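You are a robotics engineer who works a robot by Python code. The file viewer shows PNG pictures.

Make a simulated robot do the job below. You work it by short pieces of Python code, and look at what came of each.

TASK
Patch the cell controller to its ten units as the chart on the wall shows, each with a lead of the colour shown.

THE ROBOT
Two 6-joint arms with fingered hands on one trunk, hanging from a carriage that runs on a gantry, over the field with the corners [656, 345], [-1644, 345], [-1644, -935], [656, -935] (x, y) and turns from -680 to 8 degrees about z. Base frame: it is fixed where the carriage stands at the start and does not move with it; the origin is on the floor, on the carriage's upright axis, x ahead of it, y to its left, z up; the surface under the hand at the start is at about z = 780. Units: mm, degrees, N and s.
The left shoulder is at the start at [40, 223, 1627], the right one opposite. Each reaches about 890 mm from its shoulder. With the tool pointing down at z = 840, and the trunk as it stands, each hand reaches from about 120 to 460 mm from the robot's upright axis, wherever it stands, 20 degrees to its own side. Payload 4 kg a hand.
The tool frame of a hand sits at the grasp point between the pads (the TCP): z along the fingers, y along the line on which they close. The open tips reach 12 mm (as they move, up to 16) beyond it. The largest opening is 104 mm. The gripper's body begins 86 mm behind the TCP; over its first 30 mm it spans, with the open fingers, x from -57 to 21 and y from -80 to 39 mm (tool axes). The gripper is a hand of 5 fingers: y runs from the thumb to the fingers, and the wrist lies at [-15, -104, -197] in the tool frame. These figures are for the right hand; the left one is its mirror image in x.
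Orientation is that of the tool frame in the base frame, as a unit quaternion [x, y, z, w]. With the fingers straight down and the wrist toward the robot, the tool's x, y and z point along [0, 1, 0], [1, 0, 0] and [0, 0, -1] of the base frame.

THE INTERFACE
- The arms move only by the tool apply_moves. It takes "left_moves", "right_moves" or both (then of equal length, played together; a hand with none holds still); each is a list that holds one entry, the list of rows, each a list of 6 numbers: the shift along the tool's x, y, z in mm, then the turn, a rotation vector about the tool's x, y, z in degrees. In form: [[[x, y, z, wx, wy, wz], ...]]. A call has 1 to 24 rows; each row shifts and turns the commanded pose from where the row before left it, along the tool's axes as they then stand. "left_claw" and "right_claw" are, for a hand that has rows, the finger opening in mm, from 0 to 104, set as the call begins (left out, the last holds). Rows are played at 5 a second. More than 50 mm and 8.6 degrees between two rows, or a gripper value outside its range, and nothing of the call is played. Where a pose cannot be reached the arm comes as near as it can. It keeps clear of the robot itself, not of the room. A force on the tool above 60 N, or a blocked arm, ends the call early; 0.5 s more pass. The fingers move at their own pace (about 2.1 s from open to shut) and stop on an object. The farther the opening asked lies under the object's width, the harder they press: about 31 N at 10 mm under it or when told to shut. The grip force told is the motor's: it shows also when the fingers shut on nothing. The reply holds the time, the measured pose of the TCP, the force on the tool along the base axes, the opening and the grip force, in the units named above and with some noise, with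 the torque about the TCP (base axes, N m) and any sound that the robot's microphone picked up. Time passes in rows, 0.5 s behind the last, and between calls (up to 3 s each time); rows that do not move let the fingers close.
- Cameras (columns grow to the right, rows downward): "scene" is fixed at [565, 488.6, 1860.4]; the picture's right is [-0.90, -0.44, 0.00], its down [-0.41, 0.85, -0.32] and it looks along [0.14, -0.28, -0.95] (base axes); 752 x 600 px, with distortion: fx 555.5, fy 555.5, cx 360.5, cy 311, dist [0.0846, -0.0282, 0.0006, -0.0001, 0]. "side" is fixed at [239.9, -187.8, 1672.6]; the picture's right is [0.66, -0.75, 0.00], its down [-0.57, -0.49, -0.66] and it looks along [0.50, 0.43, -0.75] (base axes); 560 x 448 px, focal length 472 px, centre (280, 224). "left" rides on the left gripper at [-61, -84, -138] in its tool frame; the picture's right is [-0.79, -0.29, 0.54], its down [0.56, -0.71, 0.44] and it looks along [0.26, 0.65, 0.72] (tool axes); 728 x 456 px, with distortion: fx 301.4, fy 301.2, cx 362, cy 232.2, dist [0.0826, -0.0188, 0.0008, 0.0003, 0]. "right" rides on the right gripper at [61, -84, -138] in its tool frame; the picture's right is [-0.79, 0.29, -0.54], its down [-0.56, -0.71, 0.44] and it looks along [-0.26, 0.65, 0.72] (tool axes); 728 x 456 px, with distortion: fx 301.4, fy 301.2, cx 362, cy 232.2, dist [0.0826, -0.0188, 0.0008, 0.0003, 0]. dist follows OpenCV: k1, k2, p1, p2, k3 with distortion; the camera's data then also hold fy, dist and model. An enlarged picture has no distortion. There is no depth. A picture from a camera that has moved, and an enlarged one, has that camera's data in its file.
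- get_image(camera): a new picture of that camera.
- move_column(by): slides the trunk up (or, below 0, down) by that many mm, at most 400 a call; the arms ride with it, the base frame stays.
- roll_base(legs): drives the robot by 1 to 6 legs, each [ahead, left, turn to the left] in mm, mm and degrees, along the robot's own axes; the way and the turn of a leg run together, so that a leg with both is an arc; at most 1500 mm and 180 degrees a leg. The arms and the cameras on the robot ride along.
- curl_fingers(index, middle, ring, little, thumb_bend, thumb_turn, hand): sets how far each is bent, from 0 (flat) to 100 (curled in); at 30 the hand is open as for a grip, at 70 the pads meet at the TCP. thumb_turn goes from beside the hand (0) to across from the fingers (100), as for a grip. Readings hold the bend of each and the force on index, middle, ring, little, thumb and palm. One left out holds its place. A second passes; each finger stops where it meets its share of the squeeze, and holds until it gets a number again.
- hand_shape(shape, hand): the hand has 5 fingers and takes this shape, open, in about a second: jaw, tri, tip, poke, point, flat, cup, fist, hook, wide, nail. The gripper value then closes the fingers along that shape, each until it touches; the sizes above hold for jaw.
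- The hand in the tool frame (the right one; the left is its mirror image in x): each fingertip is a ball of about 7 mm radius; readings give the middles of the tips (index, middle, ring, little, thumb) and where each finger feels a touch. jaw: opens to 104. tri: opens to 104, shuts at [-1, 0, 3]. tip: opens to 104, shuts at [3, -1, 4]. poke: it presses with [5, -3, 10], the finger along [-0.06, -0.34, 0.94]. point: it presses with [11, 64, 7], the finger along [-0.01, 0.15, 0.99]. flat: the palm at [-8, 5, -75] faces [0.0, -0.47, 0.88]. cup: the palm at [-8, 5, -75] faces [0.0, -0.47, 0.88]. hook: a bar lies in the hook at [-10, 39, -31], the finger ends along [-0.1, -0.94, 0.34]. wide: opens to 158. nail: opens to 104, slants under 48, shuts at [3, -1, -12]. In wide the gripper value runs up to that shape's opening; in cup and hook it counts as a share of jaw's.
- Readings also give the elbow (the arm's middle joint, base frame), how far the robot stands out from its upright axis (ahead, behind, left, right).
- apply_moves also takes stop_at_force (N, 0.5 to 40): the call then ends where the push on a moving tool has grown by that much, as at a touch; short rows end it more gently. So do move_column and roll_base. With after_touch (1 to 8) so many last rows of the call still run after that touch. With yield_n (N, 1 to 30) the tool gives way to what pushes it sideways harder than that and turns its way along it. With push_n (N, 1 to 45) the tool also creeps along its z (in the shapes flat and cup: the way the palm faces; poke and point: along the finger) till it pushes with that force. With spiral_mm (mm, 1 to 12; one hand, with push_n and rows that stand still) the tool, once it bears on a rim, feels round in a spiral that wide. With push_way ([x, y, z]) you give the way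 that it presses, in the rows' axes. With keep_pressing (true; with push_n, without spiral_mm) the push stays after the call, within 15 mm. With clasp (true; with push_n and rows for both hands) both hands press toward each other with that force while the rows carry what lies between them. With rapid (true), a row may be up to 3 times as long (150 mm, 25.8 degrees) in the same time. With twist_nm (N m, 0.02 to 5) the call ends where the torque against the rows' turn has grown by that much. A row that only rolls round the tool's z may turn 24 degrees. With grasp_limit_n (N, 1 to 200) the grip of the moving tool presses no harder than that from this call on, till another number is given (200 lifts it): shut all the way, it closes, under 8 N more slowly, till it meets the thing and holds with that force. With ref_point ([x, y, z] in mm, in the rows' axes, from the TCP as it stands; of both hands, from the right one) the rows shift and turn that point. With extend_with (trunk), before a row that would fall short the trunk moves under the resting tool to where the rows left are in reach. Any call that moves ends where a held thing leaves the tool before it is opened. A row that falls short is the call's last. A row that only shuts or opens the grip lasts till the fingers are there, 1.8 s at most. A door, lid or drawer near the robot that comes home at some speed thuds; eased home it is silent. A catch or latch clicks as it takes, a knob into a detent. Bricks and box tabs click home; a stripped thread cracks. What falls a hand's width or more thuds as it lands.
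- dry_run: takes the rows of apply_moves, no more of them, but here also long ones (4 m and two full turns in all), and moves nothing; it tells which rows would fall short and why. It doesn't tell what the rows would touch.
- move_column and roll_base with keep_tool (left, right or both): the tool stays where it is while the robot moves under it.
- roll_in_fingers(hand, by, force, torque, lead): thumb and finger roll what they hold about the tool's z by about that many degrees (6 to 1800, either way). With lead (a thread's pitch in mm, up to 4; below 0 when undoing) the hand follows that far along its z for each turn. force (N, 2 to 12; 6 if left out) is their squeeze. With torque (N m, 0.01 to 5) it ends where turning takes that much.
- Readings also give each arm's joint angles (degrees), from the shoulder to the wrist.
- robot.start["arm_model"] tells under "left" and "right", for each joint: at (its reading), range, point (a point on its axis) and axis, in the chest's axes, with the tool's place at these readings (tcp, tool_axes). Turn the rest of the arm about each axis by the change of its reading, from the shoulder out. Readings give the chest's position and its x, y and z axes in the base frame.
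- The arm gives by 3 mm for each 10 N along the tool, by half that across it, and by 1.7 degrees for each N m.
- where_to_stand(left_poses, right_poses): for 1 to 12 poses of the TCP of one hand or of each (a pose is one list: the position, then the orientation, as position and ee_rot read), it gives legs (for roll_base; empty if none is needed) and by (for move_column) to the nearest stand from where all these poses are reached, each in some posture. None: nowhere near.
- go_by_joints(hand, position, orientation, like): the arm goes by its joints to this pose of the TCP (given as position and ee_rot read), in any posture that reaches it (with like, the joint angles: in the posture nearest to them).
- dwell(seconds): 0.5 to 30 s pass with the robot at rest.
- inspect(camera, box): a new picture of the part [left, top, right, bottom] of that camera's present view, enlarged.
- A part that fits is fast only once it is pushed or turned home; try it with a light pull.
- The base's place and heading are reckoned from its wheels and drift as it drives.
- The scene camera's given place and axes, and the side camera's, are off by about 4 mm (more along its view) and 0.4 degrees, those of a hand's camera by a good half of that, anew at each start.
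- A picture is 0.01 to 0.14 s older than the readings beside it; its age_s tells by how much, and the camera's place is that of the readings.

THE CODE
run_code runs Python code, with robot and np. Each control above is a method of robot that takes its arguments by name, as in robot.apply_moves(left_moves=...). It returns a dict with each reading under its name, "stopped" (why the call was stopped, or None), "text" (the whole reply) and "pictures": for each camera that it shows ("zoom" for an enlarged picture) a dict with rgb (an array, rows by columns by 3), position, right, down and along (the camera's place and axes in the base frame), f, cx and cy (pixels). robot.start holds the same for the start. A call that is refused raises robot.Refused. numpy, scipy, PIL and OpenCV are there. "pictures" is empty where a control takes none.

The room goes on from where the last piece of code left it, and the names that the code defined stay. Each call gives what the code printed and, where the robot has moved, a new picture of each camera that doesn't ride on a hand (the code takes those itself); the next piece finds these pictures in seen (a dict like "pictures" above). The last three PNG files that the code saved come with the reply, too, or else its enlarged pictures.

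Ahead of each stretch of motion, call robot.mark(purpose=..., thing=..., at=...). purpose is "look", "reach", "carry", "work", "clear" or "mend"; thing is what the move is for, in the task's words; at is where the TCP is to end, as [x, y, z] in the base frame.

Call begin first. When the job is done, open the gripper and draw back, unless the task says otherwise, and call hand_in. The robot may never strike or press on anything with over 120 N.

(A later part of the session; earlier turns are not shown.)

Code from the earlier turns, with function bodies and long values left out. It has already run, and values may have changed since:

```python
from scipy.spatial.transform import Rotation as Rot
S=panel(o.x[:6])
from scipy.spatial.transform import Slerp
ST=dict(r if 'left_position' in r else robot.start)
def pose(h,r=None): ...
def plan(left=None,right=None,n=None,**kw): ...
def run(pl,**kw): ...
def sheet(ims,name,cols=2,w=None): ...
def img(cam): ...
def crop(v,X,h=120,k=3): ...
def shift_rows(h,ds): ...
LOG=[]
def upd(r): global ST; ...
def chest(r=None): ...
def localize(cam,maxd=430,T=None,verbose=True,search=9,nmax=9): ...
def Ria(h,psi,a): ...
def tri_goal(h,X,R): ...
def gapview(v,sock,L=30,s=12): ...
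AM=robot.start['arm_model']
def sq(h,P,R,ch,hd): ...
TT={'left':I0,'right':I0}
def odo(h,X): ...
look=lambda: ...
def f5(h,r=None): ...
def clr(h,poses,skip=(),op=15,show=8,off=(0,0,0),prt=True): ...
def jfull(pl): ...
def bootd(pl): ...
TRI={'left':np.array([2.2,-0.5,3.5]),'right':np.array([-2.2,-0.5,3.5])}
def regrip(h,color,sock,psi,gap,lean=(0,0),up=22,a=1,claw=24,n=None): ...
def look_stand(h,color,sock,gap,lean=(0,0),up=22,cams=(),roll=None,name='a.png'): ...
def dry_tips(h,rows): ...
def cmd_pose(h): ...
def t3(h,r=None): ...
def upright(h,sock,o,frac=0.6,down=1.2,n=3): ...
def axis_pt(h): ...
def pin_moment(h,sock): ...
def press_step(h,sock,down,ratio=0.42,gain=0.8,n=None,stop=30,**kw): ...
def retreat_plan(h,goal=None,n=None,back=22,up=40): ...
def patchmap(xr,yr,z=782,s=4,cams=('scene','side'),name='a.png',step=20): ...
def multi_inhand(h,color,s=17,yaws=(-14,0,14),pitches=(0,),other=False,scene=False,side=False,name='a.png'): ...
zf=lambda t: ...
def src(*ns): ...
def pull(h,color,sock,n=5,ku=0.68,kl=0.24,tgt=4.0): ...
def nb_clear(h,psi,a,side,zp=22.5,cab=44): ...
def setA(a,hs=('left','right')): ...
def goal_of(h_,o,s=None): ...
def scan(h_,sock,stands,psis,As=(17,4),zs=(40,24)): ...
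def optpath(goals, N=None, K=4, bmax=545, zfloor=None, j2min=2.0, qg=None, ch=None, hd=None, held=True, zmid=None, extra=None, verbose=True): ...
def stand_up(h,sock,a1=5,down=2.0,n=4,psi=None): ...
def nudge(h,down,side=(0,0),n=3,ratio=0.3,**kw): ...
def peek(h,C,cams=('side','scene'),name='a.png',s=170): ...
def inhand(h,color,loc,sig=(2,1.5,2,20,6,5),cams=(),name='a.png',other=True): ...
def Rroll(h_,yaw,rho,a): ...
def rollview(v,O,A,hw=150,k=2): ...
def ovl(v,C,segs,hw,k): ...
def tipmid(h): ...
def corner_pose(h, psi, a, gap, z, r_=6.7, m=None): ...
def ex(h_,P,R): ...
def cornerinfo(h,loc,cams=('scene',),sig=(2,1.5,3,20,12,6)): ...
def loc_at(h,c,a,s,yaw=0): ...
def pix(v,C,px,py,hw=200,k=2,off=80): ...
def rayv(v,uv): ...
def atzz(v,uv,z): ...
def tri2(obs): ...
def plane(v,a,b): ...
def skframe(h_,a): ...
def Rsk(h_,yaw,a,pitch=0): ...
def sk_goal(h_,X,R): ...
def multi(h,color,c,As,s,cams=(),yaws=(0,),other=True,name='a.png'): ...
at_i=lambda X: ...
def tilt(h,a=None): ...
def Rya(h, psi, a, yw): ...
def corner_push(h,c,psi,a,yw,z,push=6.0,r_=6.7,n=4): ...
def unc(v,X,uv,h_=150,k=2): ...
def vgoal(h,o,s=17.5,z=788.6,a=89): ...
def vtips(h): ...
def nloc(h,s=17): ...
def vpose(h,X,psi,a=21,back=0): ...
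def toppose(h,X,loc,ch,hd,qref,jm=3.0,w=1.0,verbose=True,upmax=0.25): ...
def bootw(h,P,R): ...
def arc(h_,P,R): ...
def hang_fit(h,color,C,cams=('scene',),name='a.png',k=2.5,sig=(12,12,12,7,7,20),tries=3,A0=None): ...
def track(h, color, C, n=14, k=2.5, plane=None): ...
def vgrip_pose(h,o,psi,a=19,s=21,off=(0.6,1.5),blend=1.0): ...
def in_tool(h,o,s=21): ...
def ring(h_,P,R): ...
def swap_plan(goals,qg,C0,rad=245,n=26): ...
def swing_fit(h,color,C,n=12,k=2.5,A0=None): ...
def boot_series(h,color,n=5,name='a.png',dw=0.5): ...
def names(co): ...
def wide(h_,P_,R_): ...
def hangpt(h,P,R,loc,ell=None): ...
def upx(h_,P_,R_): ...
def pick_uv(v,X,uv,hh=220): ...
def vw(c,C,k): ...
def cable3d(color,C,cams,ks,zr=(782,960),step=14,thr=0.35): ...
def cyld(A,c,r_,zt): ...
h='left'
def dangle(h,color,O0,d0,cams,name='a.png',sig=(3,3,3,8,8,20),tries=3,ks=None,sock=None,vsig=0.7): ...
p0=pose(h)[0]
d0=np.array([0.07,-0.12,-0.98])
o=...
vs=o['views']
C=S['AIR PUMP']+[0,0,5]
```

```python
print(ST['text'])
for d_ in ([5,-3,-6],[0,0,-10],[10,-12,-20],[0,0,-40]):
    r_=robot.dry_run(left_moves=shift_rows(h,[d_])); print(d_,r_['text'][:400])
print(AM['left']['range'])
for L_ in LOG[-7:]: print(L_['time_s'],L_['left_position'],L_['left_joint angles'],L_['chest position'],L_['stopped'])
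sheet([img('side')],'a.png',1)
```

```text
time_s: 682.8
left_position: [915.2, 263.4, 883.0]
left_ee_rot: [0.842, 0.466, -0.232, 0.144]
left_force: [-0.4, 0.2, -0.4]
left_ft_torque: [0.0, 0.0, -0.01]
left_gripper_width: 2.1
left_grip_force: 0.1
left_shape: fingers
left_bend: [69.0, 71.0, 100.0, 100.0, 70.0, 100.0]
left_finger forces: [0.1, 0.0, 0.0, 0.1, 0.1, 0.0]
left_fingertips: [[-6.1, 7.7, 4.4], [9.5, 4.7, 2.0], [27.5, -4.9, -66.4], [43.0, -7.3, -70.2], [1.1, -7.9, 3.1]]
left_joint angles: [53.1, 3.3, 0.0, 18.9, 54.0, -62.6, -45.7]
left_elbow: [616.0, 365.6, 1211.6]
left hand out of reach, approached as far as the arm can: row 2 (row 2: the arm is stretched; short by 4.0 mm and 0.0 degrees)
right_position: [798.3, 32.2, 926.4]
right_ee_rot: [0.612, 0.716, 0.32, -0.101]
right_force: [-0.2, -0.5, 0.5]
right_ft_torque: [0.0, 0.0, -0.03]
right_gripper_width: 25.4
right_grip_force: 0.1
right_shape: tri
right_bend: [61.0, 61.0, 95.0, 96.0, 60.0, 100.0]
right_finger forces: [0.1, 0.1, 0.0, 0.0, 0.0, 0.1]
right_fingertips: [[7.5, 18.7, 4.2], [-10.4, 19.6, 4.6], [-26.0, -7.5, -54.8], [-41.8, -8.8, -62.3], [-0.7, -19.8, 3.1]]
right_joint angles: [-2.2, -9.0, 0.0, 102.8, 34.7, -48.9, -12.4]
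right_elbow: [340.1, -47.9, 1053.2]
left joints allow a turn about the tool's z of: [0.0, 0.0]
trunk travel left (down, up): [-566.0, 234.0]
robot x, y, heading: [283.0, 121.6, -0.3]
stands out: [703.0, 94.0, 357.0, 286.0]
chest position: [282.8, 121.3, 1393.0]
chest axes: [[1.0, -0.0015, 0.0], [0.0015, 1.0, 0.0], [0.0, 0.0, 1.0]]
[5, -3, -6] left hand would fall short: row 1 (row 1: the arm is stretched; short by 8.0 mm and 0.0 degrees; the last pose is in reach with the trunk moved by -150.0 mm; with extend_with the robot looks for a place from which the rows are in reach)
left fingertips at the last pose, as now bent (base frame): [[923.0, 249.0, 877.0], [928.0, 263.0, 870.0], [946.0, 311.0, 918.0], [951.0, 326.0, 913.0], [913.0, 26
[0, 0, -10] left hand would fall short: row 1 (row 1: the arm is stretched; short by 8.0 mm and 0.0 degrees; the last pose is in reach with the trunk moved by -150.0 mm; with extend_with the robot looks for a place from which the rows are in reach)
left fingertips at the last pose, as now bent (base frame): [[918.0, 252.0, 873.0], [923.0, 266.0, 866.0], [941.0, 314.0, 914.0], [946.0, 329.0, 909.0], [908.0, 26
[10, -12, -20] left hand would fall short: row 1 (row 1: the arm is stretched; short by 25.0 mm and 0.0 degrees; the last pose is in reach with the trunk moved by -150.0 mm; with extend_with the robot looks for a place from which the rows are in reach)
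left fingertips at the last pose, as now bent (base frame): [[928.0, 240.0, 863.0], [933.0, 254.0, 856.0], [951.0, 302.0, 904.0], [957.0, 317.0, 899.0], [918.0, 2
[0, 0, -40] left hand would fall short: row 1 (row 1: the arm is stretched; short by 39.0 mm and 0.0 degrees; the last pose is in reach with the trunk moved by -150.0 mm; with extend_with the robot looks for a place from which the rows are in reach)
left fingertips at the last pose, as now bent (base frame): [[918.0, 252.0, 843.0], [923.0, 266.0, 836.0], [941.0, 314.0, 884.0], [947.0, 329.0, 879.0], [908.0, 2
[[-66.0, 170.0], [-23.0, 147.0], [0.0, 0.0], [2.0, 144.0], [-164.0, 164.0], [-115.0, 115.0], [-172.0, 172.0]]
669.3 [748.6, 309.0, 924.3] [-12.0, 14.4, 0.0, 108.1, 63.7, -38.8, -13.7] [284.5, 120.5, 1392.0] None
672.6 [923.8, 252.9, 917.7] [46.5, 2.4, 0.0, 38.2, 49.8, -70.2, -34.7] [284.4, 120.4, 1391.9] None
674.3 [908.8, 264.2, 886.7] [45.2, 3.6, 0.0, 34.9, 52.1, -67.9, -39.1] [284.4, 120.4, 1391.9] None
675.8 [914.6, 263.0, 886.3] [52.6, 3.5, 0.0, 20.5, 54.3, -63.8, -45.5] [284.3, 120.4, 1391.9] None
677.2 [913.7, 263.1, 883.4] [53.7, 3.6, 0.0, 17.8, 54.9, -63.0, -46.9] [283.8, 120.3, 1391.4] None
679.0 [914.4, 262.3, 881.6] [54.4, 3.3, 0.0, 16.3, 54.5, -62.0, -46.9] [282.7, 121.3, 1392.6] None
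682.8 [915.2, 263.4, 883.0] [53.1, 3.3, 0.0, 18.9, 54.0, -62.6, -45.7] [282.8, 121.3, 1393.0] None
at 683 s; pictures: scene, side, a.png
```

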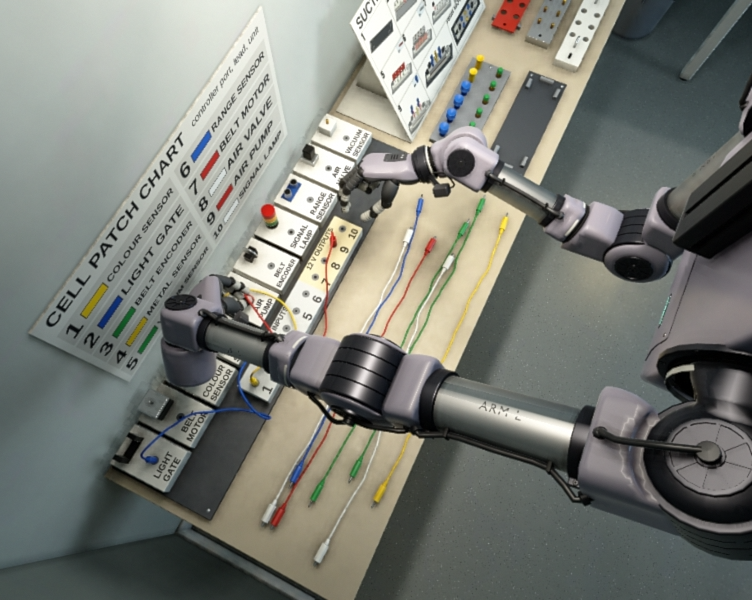

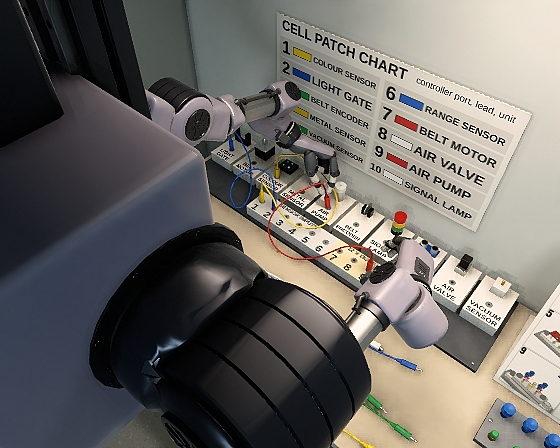

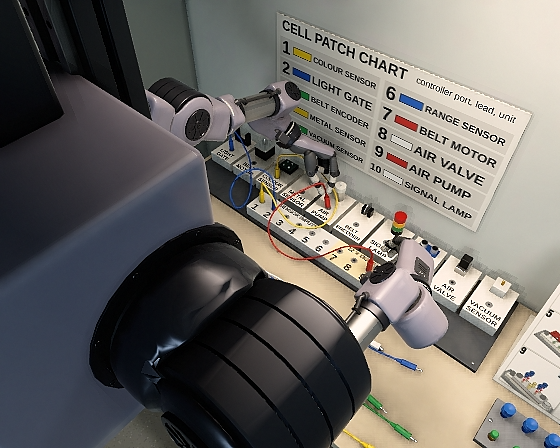

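```python
def upd(r):
    global ST
    if 'left_position' in r:
        ST=r; LOG.append({k:v for k,v in r.items() if k not in('pictures',)})
        for l in r['text'].split('\n'):
            if 'out of reach' in l or 'short by' in l: print('  !!',l[:160])
    return r
ch,hd=chest(); p,R=pose(h); Xc=p+R@TRI[h]
for a in (18,14,8):
    R_=TT[h][0].T@Ria(h,120,a); print(a,[sq(h,tri_goal(h,X_,R_),R_,ch,hd) for X_ in (Xc+[4,-6,2],odo(h,S['AIR PUMP']+[0,0,42]),odo(h,S['AIR PUMP']+[0,0,20]))])
R_=TT[h][0].T@Ria(h,120,15); P_=tri_goal(h,Xc+[0,-5,3],R_)
pl=plan(left=[(P_,R_)],n=6); jfull(pl); clr(h,pl[h],op=5,show=20)
robot.mark(purpose='carry',thing='red plug to AIR PUMP',at=[float(v) for v in pl[h][-1][0]])
r=run(pl); f5(h); TT['left']=localize('left',T=TT['left']) or TT['left']
d0=np.array([0.1,-0.05,-0.98]); o=dangle(h,'red',S['AIR PUMP']+[2,0,3]-d0*9.5,d0,('right','side','left'),sig=(4,4,2,6,6,20),tries=5,sock='AIR PUMP',ks={'left':4},vsig=0.5)
```

```text
18 ['[ 36  -2  54  34 -64 -31] e0 j16', '[ 39  -2  45  35 -59 -34] e0 j17', '[ 42  -2  35  38 -54 -39] e0 j18']
14 ['[ 34  -3  57  29 -63 -31] e0 j14', '[ 37  -4  49  30 -59 -33] e0 j14', '[ 39  -3  42  32 -54 -37] e0 j15']
8 ['[ 32  -6  61  21 -61 -30] e0 j11', '[ 34  -6  54  22 -57 -32] e0 j11', '[ 35  -6  47  24 -52 -35] e0 j12']
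  left 6 rows; end q [ 62.  -1.   2.  45. -48. -52.] j2 margin 20.0 err 28.5 min|q6| 48 max joint step 12 row max 1 mm 3.4 deg
   left clear: wall/lMCP 18 @0
  left t 684.4 w 2.1 ff [0.0, 0.1, 0.0, 0.1, 0.1, 0.0] F [-0.8, -0.6, -0.1] grip pt [915.9 257.6 882. ] []
left 17 marks, residual med 0.07 max 0.28 panel-odom at pinch [-0.35 -0.57  1.26] rot [ 0.09 -0.14  0.06]
red front [924.8 251.5 835.3] dir [ 0.21  0.03 -0.98] tilt 12.3 sd [0.4 0.4 0.3 0.3 0.4] [(77, 116), (33, 42), (18, 86)] shift [-0.6 -0.3  0.6 -0.1] tip-sock [3.5 0.6 3.8]
   in tool: at tips level [-4.8  1.6] s 51.1 a 22 yaw 7
at 685 s; pictures: scene, side, a.png
```

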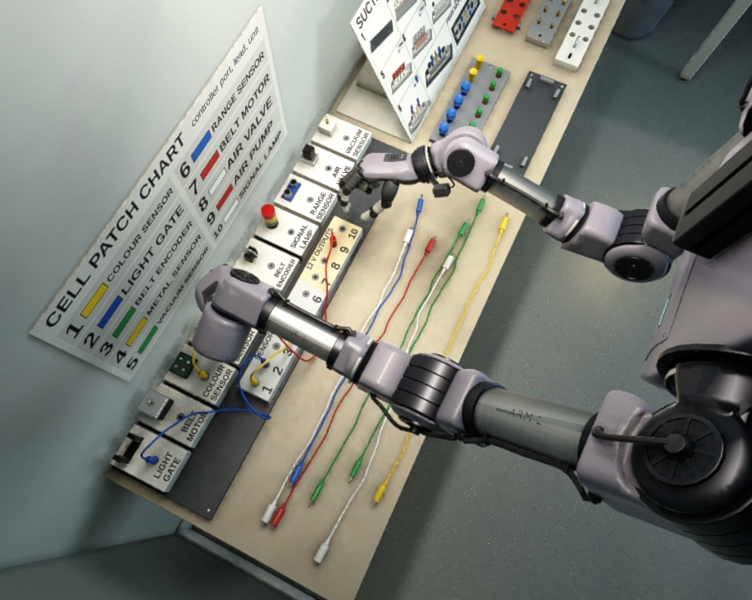

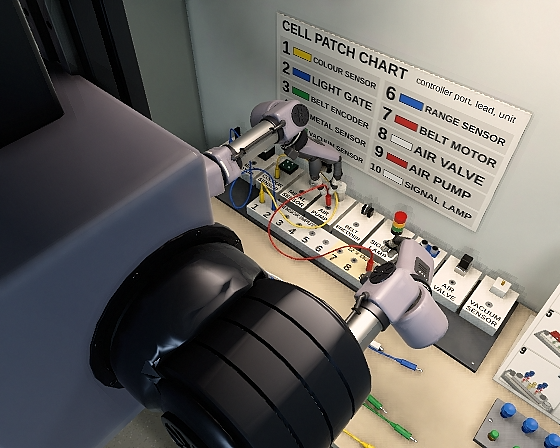

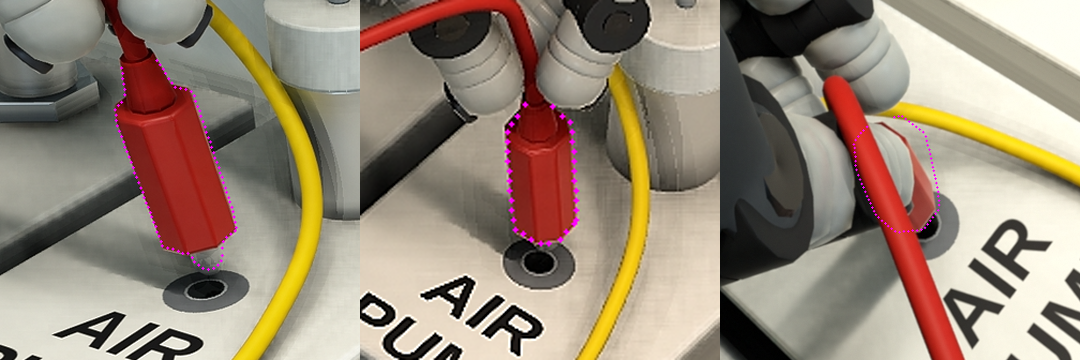

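```python
print(ST['left_joint angles'])
for d0 in ([0.1,-0.08,-0.99],[0.17,0.0,-0.98]):
    d0=np.array(d0); o=dangle(h,'red',S['AIR PUMP']+[2,0,3.5]-d0*9.5,d0,('right','side','left'),sig=(2,2,1.5,3,3,25),tries=5,sock='AIR PUMP',ks={'left':4},vsig=0.4)
vs=o['views']; C=S['AIR PUMP']+[0,0,5]; sheet([crop(vs[0],C,80,3),crop(vs[1],C,60,4),crop(vs[2],C,80,3)],'b.png',3)
```

```text
[33.2, -2.9, 0.0, 58.5, 29.9, -64.1, -30.2]
red front [925.3 252.2 833.9] dir [ 0.15 -0.03 -0.99] tilt 8.9 sd [0.3 0.3 0.2 0.4 0.4] [(59, 120), (30, 42), (24, 84)] shift [-0.3  0.1  0.3  0.2] tip-sock [3.4 0.7 2.3]
   in tool: at tips level [0.4 3. ] s 50.6 a 17 yaw 6
red front [925.1 252.1 834.7] dir [ 0.21  0.03 -0.98] tilt 12.3 sd [0.3 0.3 0.3 0.2 0.3] [(80, 115), (23, 39), (23, 86)] shift [-0.3 -0.1  0.3  0.2] tip-sock [3.7 1.3 3.3]
   in tool: at tips level [-4.5  1.7] s 51.6 a 23 yaw 7
at 685 s; pictures: a.png, b.png
```

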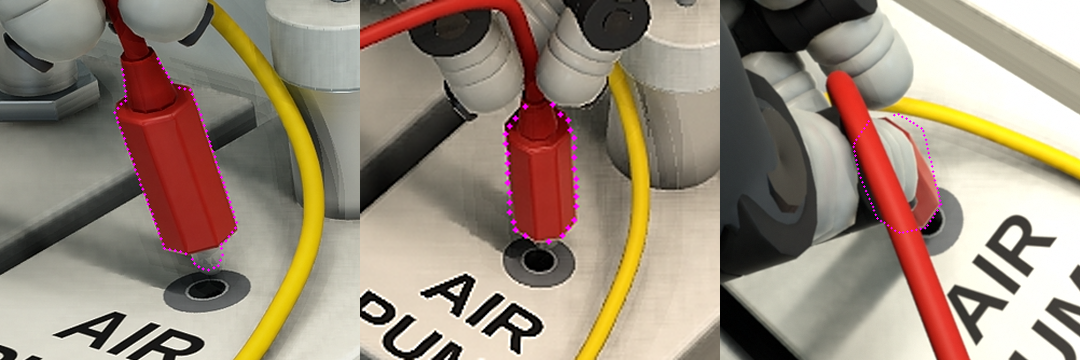

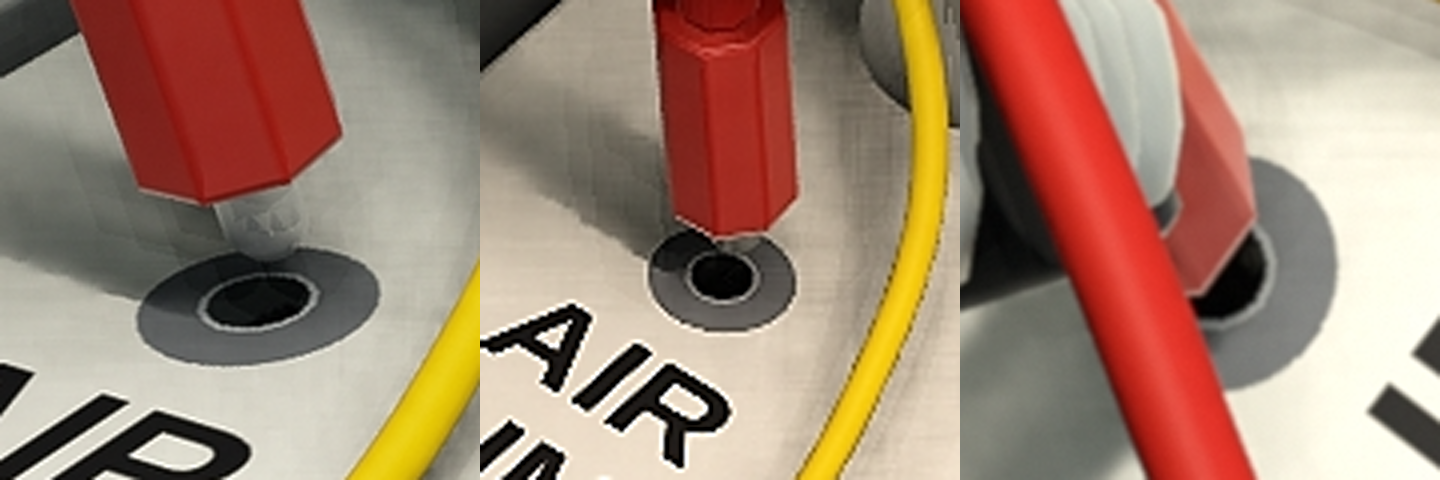

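```python
p0=pose(h)[0]; robot.mark(purpose='work',thing='red plug into AIR PUMP',at=[float(v) for v in p0+[-3,-1,-6.5]])
r=upd(robot.apply_moves(left_moves=shift_rows(h,[[-1.8,-0.6,-0.3],[-1.2,-0.4,-0.8],[0,0,-1.8],[0,0,-1.8],[0,0,-1.8]]))); f5(h); print(pose(h)[0]-p0); TT['left']=localize('left',T=TT['left']) or TT['left']
d0=np.array([0.17,0.0,-0.98]); o=dangle(h,'red',S['AIR PUMP']+[0,0,-2]-d0*9.5,d0,('right','side','left'),sig=(1.5,1.5,1.5,4,4,25),tries=4,sock='AIR PUMP',ks={'left':4},vsig=0.4)
vs=o['views']; C=S['AIR PUMP']+[0,0,5]; sheet([crop(vs[0],C,80,3),crop(vs[1],C,60,4),crop(vs[2],C,80,3)],'b.png',3)
```

```text
left t 685.8 w 1.8 ff [0.0, 0.0, 0.1, 0.0, 0.1, 0.1] F [-0.5, -0.1, 0.1] grip pt [912.3 257.3 874.5] []
[-3.6 -0.3 -7.5]
left 16 marks, residual med 0.04 max 0.10 panel-odom at pinch [-0.11 -1.2   2.53] rot [-0.02 -0.12 -0.1 ]
red front [922.6 252.  830.4] dir [ 0.2  -0.   -0.98] tilt 11.7 sd [0.3 0.3 0.3 0.3 0.4] [(70, 116), (34, 42), (20, 85)] shift [-0.2 -0.   0.3  0. ] tip-sock [ 1.2  0.8 -1.1]
   in tool: at tips level [-1.  2.] s 48.6 a 21 yaw 8
at 686 s; pictures: scene, side, a.png, b.png
```

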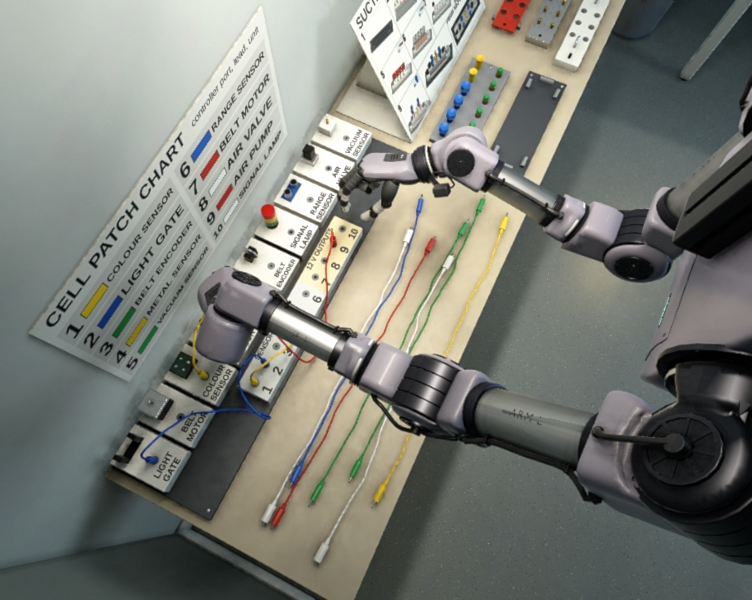

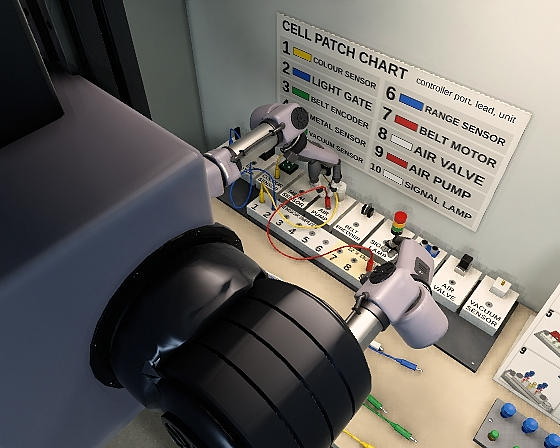

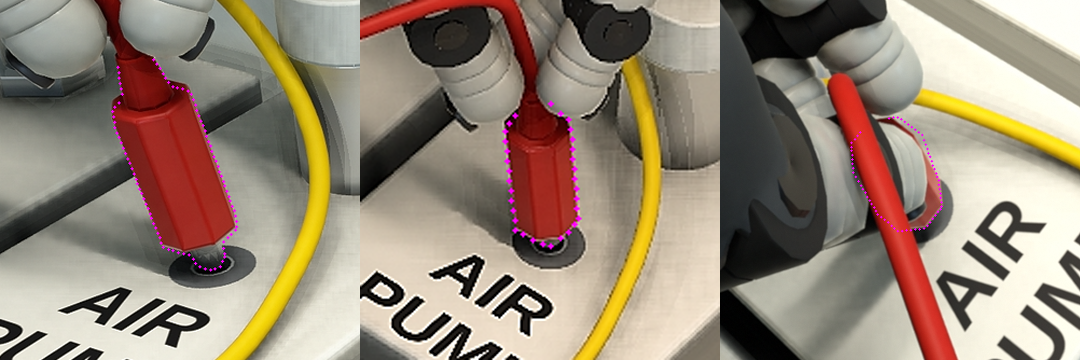

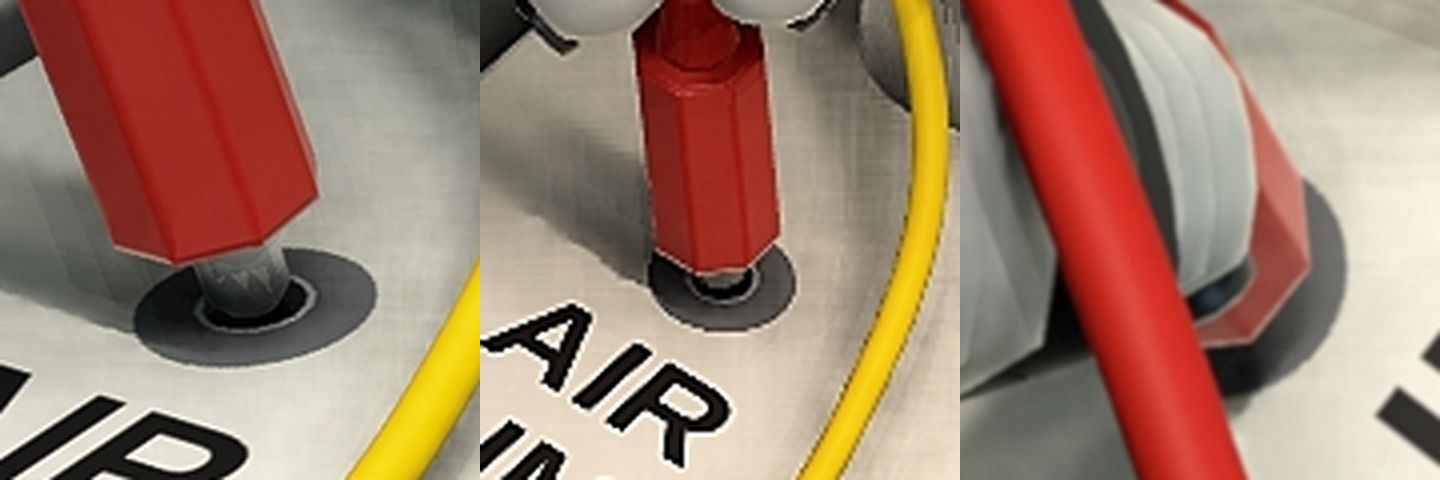

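```python
p0=pose(h)[0]; robot.mark(purpose='work',thing='red plug into AIR PUMP',at=[float(v) for v in p0+[4,-1,-10]])
r=upd(robot.apply_moves(left_moves=shift_rows(h,[[0,-0.2,-2],[0.3,-0.3,-2],[0.7,-0.3,-2],[1.2,-0.3,-2],[1.8,-0.3,-2]]),stop_at_force=6)); f5(h); t3(h); print(pose(h)[0]-p0); TT['left']=localize('left',T=TT['left']) or TT['left']
d0=np.array([0.14,0.0,-0.98]); o=dangle(h,'red',S['AIR PUMP']+[0,0,-2.3]-d0*9.5,d0,('right','side','left'),sig=(1.5,1.5,1.5,4,4,25),tries=4,sock='AIR PUMP',ks={'left':4},vsig=0.4)
vs=o['views']; C=S['AIR PUMP']+[0,0,5]; sheet([crop(vs[0],C,80,3),crop(vs[1],C,60,4),crop(vs[2],C,80,3)],'b.png',3)
```

```text
left t 687.3 w 1.5 ff [1.3, 1.9, 0.0, 0.1, 1.0, 0.0] F [0.6, 0.6, 0.5] grip pt [917.2 256.4 867. ] []
   tips [[-6.0, 7.2, 2.2], [9.5, 4.7, 2.0], [-1.1, -9.3, 2.6]] touch [[-1.7, 3.5, 2.9], [7.2, 1.7, 10.0], [-1.4, -2.3, 3.5]] tq [0.01, -0.02, 0.0]
[ 4.9 -0.9 -7.5]
left 15 marks, residual med 0.04 max 0.19 panel-odom at pinch [0.35 0.41 1.79] rot [ 0.07 -0.12  0.07]
red front [922.6 251.6 830. ] dir [ 0.14 -0.04 -0.99] tilt 8.1 sd [0.3 0.3 0.3 0.3 0.3] [(59, 121), (22, 42), (31, 90)] shift [-0.3 -0.   0.3  0.3] tip-sock [ 0.5  0.1 -1.6]
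   in tool: at tips level [-1.3  1. ] s 40.2 a 17 yaw 6
at 687 s; pictures: scene, side, a.png, b.png
```

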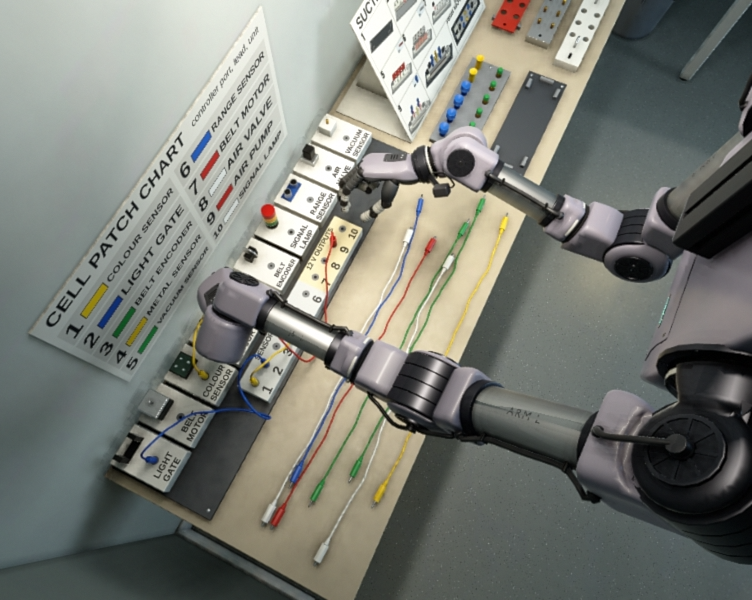

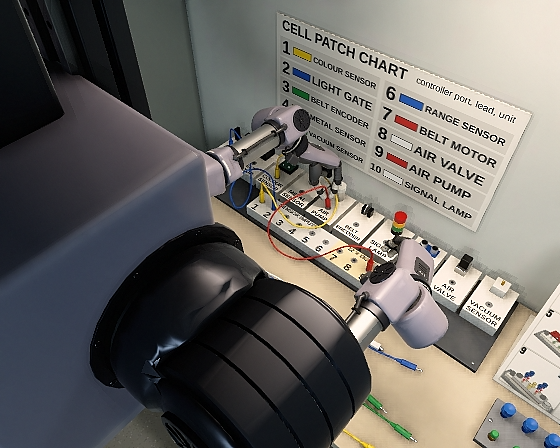

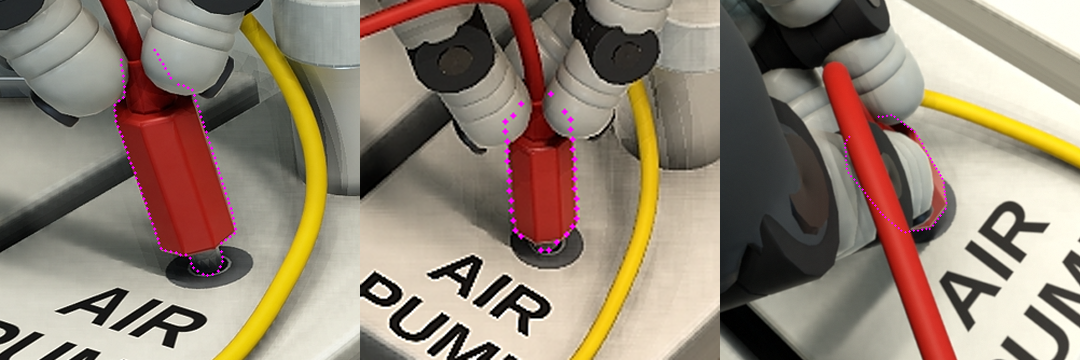

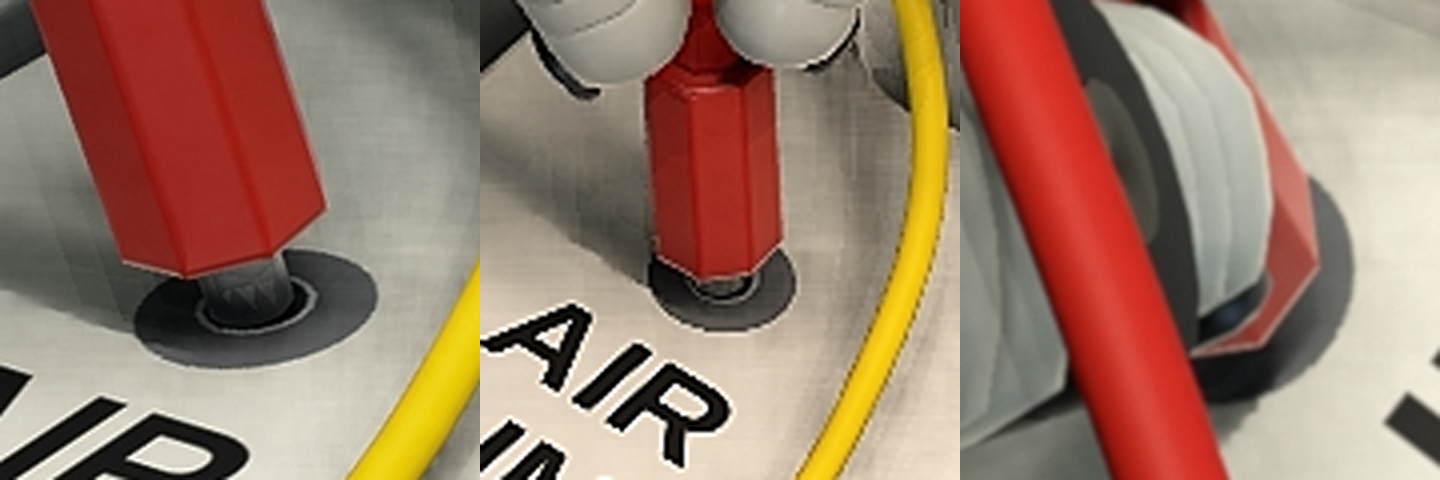

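```python
p,R=pose(h); l=np.array([0.8,1.2,3.0]); X0=p+R@l; X1=odo(h,S['AIR PUMP']+[0,0,41.5]); R1=TT[h][0].T@Ria(h,120,3); print(X0.round(1),X1.round(1))
sl=Slerp([0,1],Rot.from_matrix(np.array([R,R1]))); ps=[]
for t in (0.15,0.38,0.62,0.85,1.0):
    Rq=sl(t).as_matrix(); ps.append((X0+(X1-X0)*t-Rq@l,Rq))
pl={h:ps}; jfull(pl); clr(h,ps,op=5,show=12)
robot.mark(purpose='work',thing='red plug into AIR PUMP',at=[float(v) for v in ps[-1][0]])
r=run(pl,stop_at_force=9); f5(h); t3(h); TT['left']=localize('left',T=TT['left']) or TT['left']
d0=np.array([0.02,0.0,-1]); o=dangle(h,'red',S['AIR PUMP']+[0,0,-2.6]-d0*9.5,d0,('right','side','left'),sig=(1,1,1.5,4,4,25),tries=4,sock='AIR PUMP',ks={'left':4},vsig=0.4)
sheet(o['ov']+[gapview(o['views'][0],'AIR PUMP',L=52,s=6)],'a.png',4)
```

```text
[918.  254.5 867.9] [923.  250.7 861.9]
  left 5 rows; end q [ 32.  -8.  57.  16. -56. -32.] j2 margin 8.3 err 0.0 min|q6| 56 max joint step 4 row max 2 mm 2.9 deg
   left clear: >12
  left t 688.8 w 1.4 ff [0.7, 4.4, 0.1, 0.0, 1.4, 0.1] F [0.3, 0.0, 4.6] grip pt [922.6 250.9 863.6] []
   tips [[-5.6, 6.7, 4.3], [9.7, 4.5, 2.7], [0.0, -7.7, 2.7]] touch [[-0.3, 3.0, 4.1], [6.7, 1.6, 6.8], [1.8, -2.4, 4.3]] tq [0.01, -0.03, 0.01]
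left 16 marks, residual med 0.03 max 0.17 panel-odom at pinch [ 0.41 -1.51  1.06] rot [ 0.06 -0.02  0.06]
red front [923.7 251.  828. ] dir [-0.    0.04 -1.  ] tilt 2.5 sd [0.3 0.3 0.3 0.4 0.3] [(55, 121), (20, 48), (45, 109)] shift [ 0.1 -0.1  0.2 -0.1] tip-sock [ 0.3  0.3 -3.6]
   in tool: at tips level [2.5 0.1] s 36.7 a 5 yaw -3
at 689 s; pictures: scene, side, a.png
```

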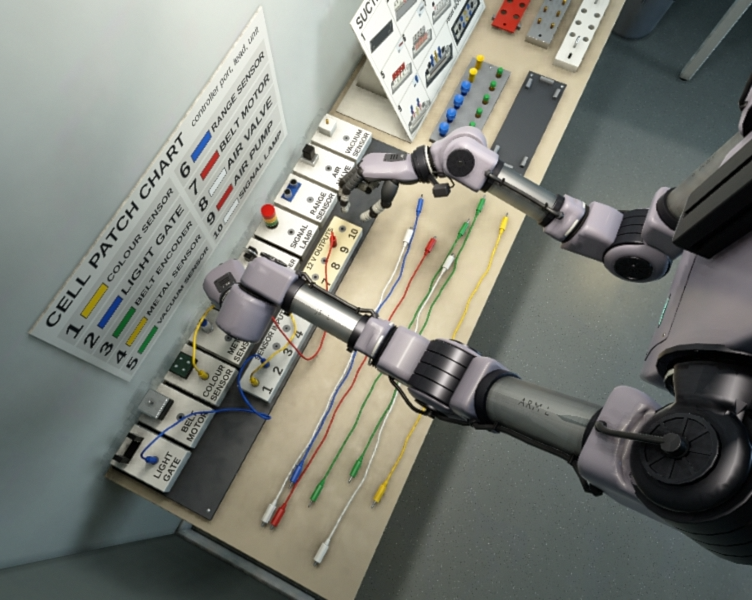

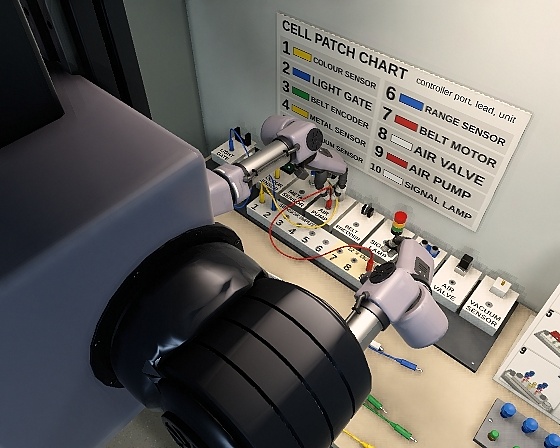

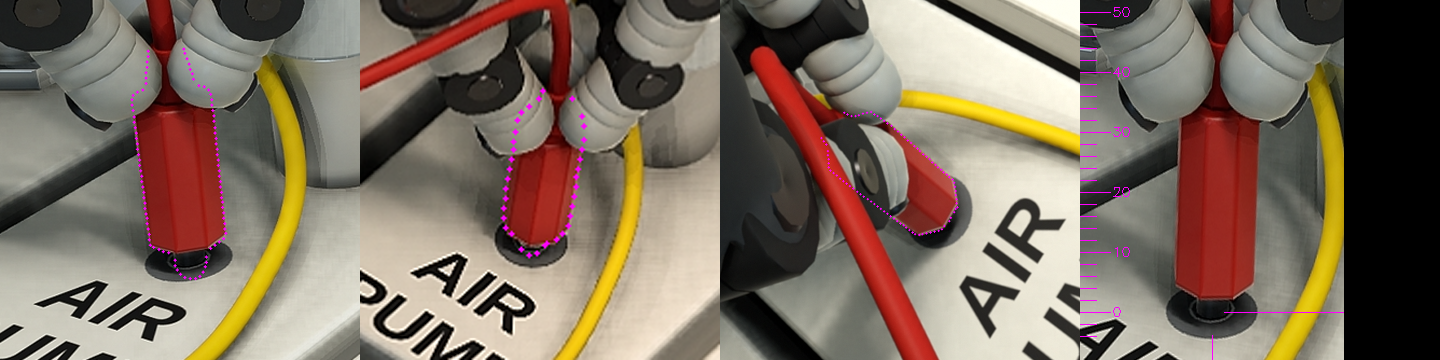

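```python
robot.mark(purpose='work',thing='press red plug home in AIR PUMP',at=[float(v) for v in pose(h)[0]-[0,0,8]])
r=nudge(h,10.5,side=(-0.2,1.4),n=4,ratio=0.15,stop_at_force=15); f5(h); t3(h); TT['left']=localize('left',T=TT['left']) or TT['left']
d0=np.array([0.0,0.0,-1]); dep=9.5 if 'snap' in r['text'] else 6.5
o=dangle(h,'red',S['AIR PUMP']+[0,0,-dep]-d0*9.5,d0,('right','side','left'),sig=(1,1,2,4,4,25),tries=3,sock='AIR PUMP',ks={'left':4},vsig=0.4)
sheet(o['ov']+[gapview(o['views'][0],'AIR PUMP',L=52,s=6)],'a.png',4)
```

```text
left t 690.1 w 3.5 ff 1.1 0.8 F [1.0, 1.7, 10.3] tips [[-5.9, 4.7, 3.2], [-0.3, -12.1, 0.6]]  I off(up-side,axial) [1. 4.] T off(up-side,axial) [-0.2  0.2] pinch [917.7 246.8 855.3]  ['heard: snap']
  left t 690.1 w 3.5 ff [1.1, 10.3, 0.0, 0.0, 0.8, 0.0] F [1.0, 1.7, 10.3] grip pt [922.6 253.6 854.7] ['heard: snap']
   tips [[-5.9, 4.7, 3.2], [10.4, 0.1, -0.4], [-0.3, -12.1, 0.6]] touch [[-2.9, 2.6, 6.0], [6.9, -3.3, 6.5], [-0.4, -5.3, 1.1]] tq [0.04, 0.0, 0.0]
left 20 marks, residual med 0.06 max 0.28 panel-odom at pinch [-1.7  -0.33  2.98] rot [ 0.02  0.06 -0.07]
red front [922.1 251.4 823.1] dir [ 0.  0. -1.] tilt 0.2 sd [0.3 0.3 0.4 0.5 0.3] [(34, 121), (14, 48), (36, 109)] shift [ 0.6 -0.1  0.1 -0.1] tip-sock [-1.2  0.2 -8.6]
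   in tool: at tips level [1.1 1.4] s 34.7 a 3 yaw -2
at 691 s; pictures: scene, side, a.png
```

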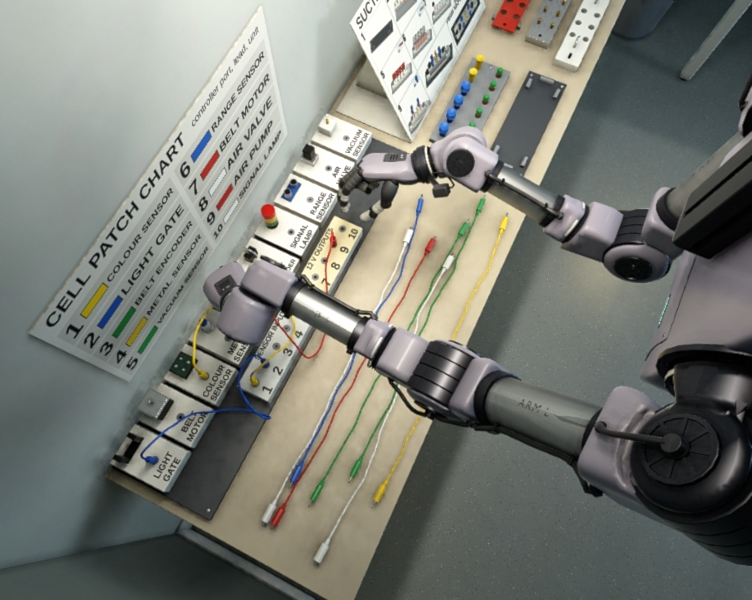

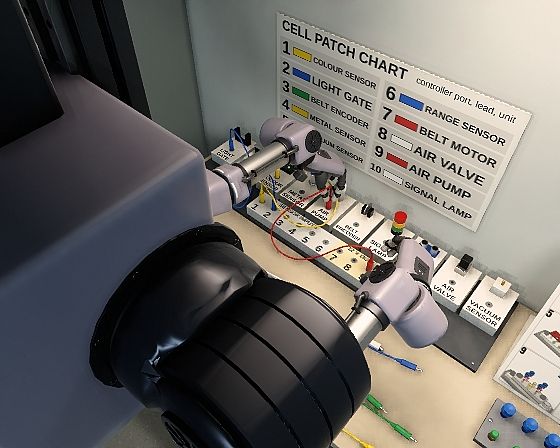

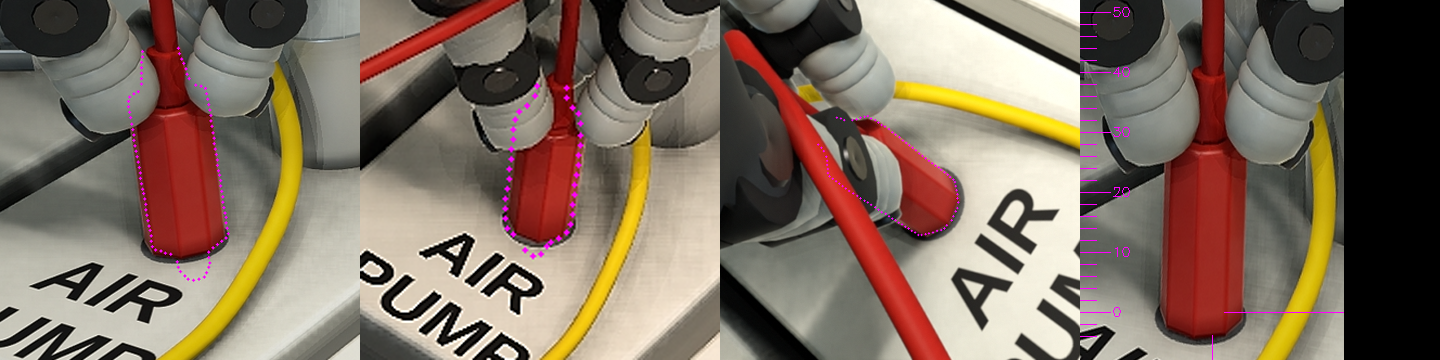

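```python
robot.mark(purpose='work',thing='light pull on red plug in AIR PUMP',at=[float(v) for v in pose(h)[0]+[0,0,4]])
r=upd(robot.curl_fingers(hand='left',index=72.5,middle=72,thumb_bend=72.2)); f5(h); t3(h)
r=nudge(h,-7.5,side=(0,0),n=4,ratio=0.15); f5(h); t3(h)
TT['right']=localize('right',T=TT['right']) or TT['right']
v=vw('right',S['AIR PUMP']+[0,0,15],6); sheet([gapview(v,'AIR PUMP',L=52,s=7),img('right')],'a.png',2)
```

```text
left t 691.8 w 1.0 ff [9.2, 7.2, 0.1, 0.0, 2.4, 0.1] F [1.0, -1.1, 7.3] grip pt [922.4 252.9 853.7] []
   tips [[-5.7, 2.8, 2.9], [9.9, 3.5, -0.3], [1.7, -10.1, -1.2]] touch [[-2.0, 3.4, 7.6], [7.1, 0.1, 5.9], [0.4, -4.3, 0.8]] tq [0.0, -0.04, 0.03]
  left t 693.1 w 0.2 ff 0.8 1.1 F [0.0, -0.8, -0.8] tips [[-5.0, -0.2, 1.2], [2.6, -8.7, -1.2]]  I off(up-side,axial) [4.5 2.2] T off(up-side,axial) [-1.1  0.8] pinch [914.5 246.3 856.6]  
  left t 693.1 w 0.2 ff [0.8, 1.0, 0.1, 0.0, 1.1, 0.1] F [0.0, -0.8, -0.8] grip pt [919.4 253.1 856. ] []
   tips [[-5.0, -0.2, 1.2], [10.0, 6.8, -0.5], [2.6, -8.7, -1.2]] touch [[0.0, 0.5, 0.6], [5.8, 3.1, 2.7], [2.1, -3.5, 0.3]] tq [0.01, -0.01, -0.01]
right 20 marks, residual med 0.08 max 0.16 panel-odom at pinch [ 0.31  0.67 -0.5 ] rot [ 0.04  0.03 -0.09]
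at 693 s; pictures: scene, side, a.png
```

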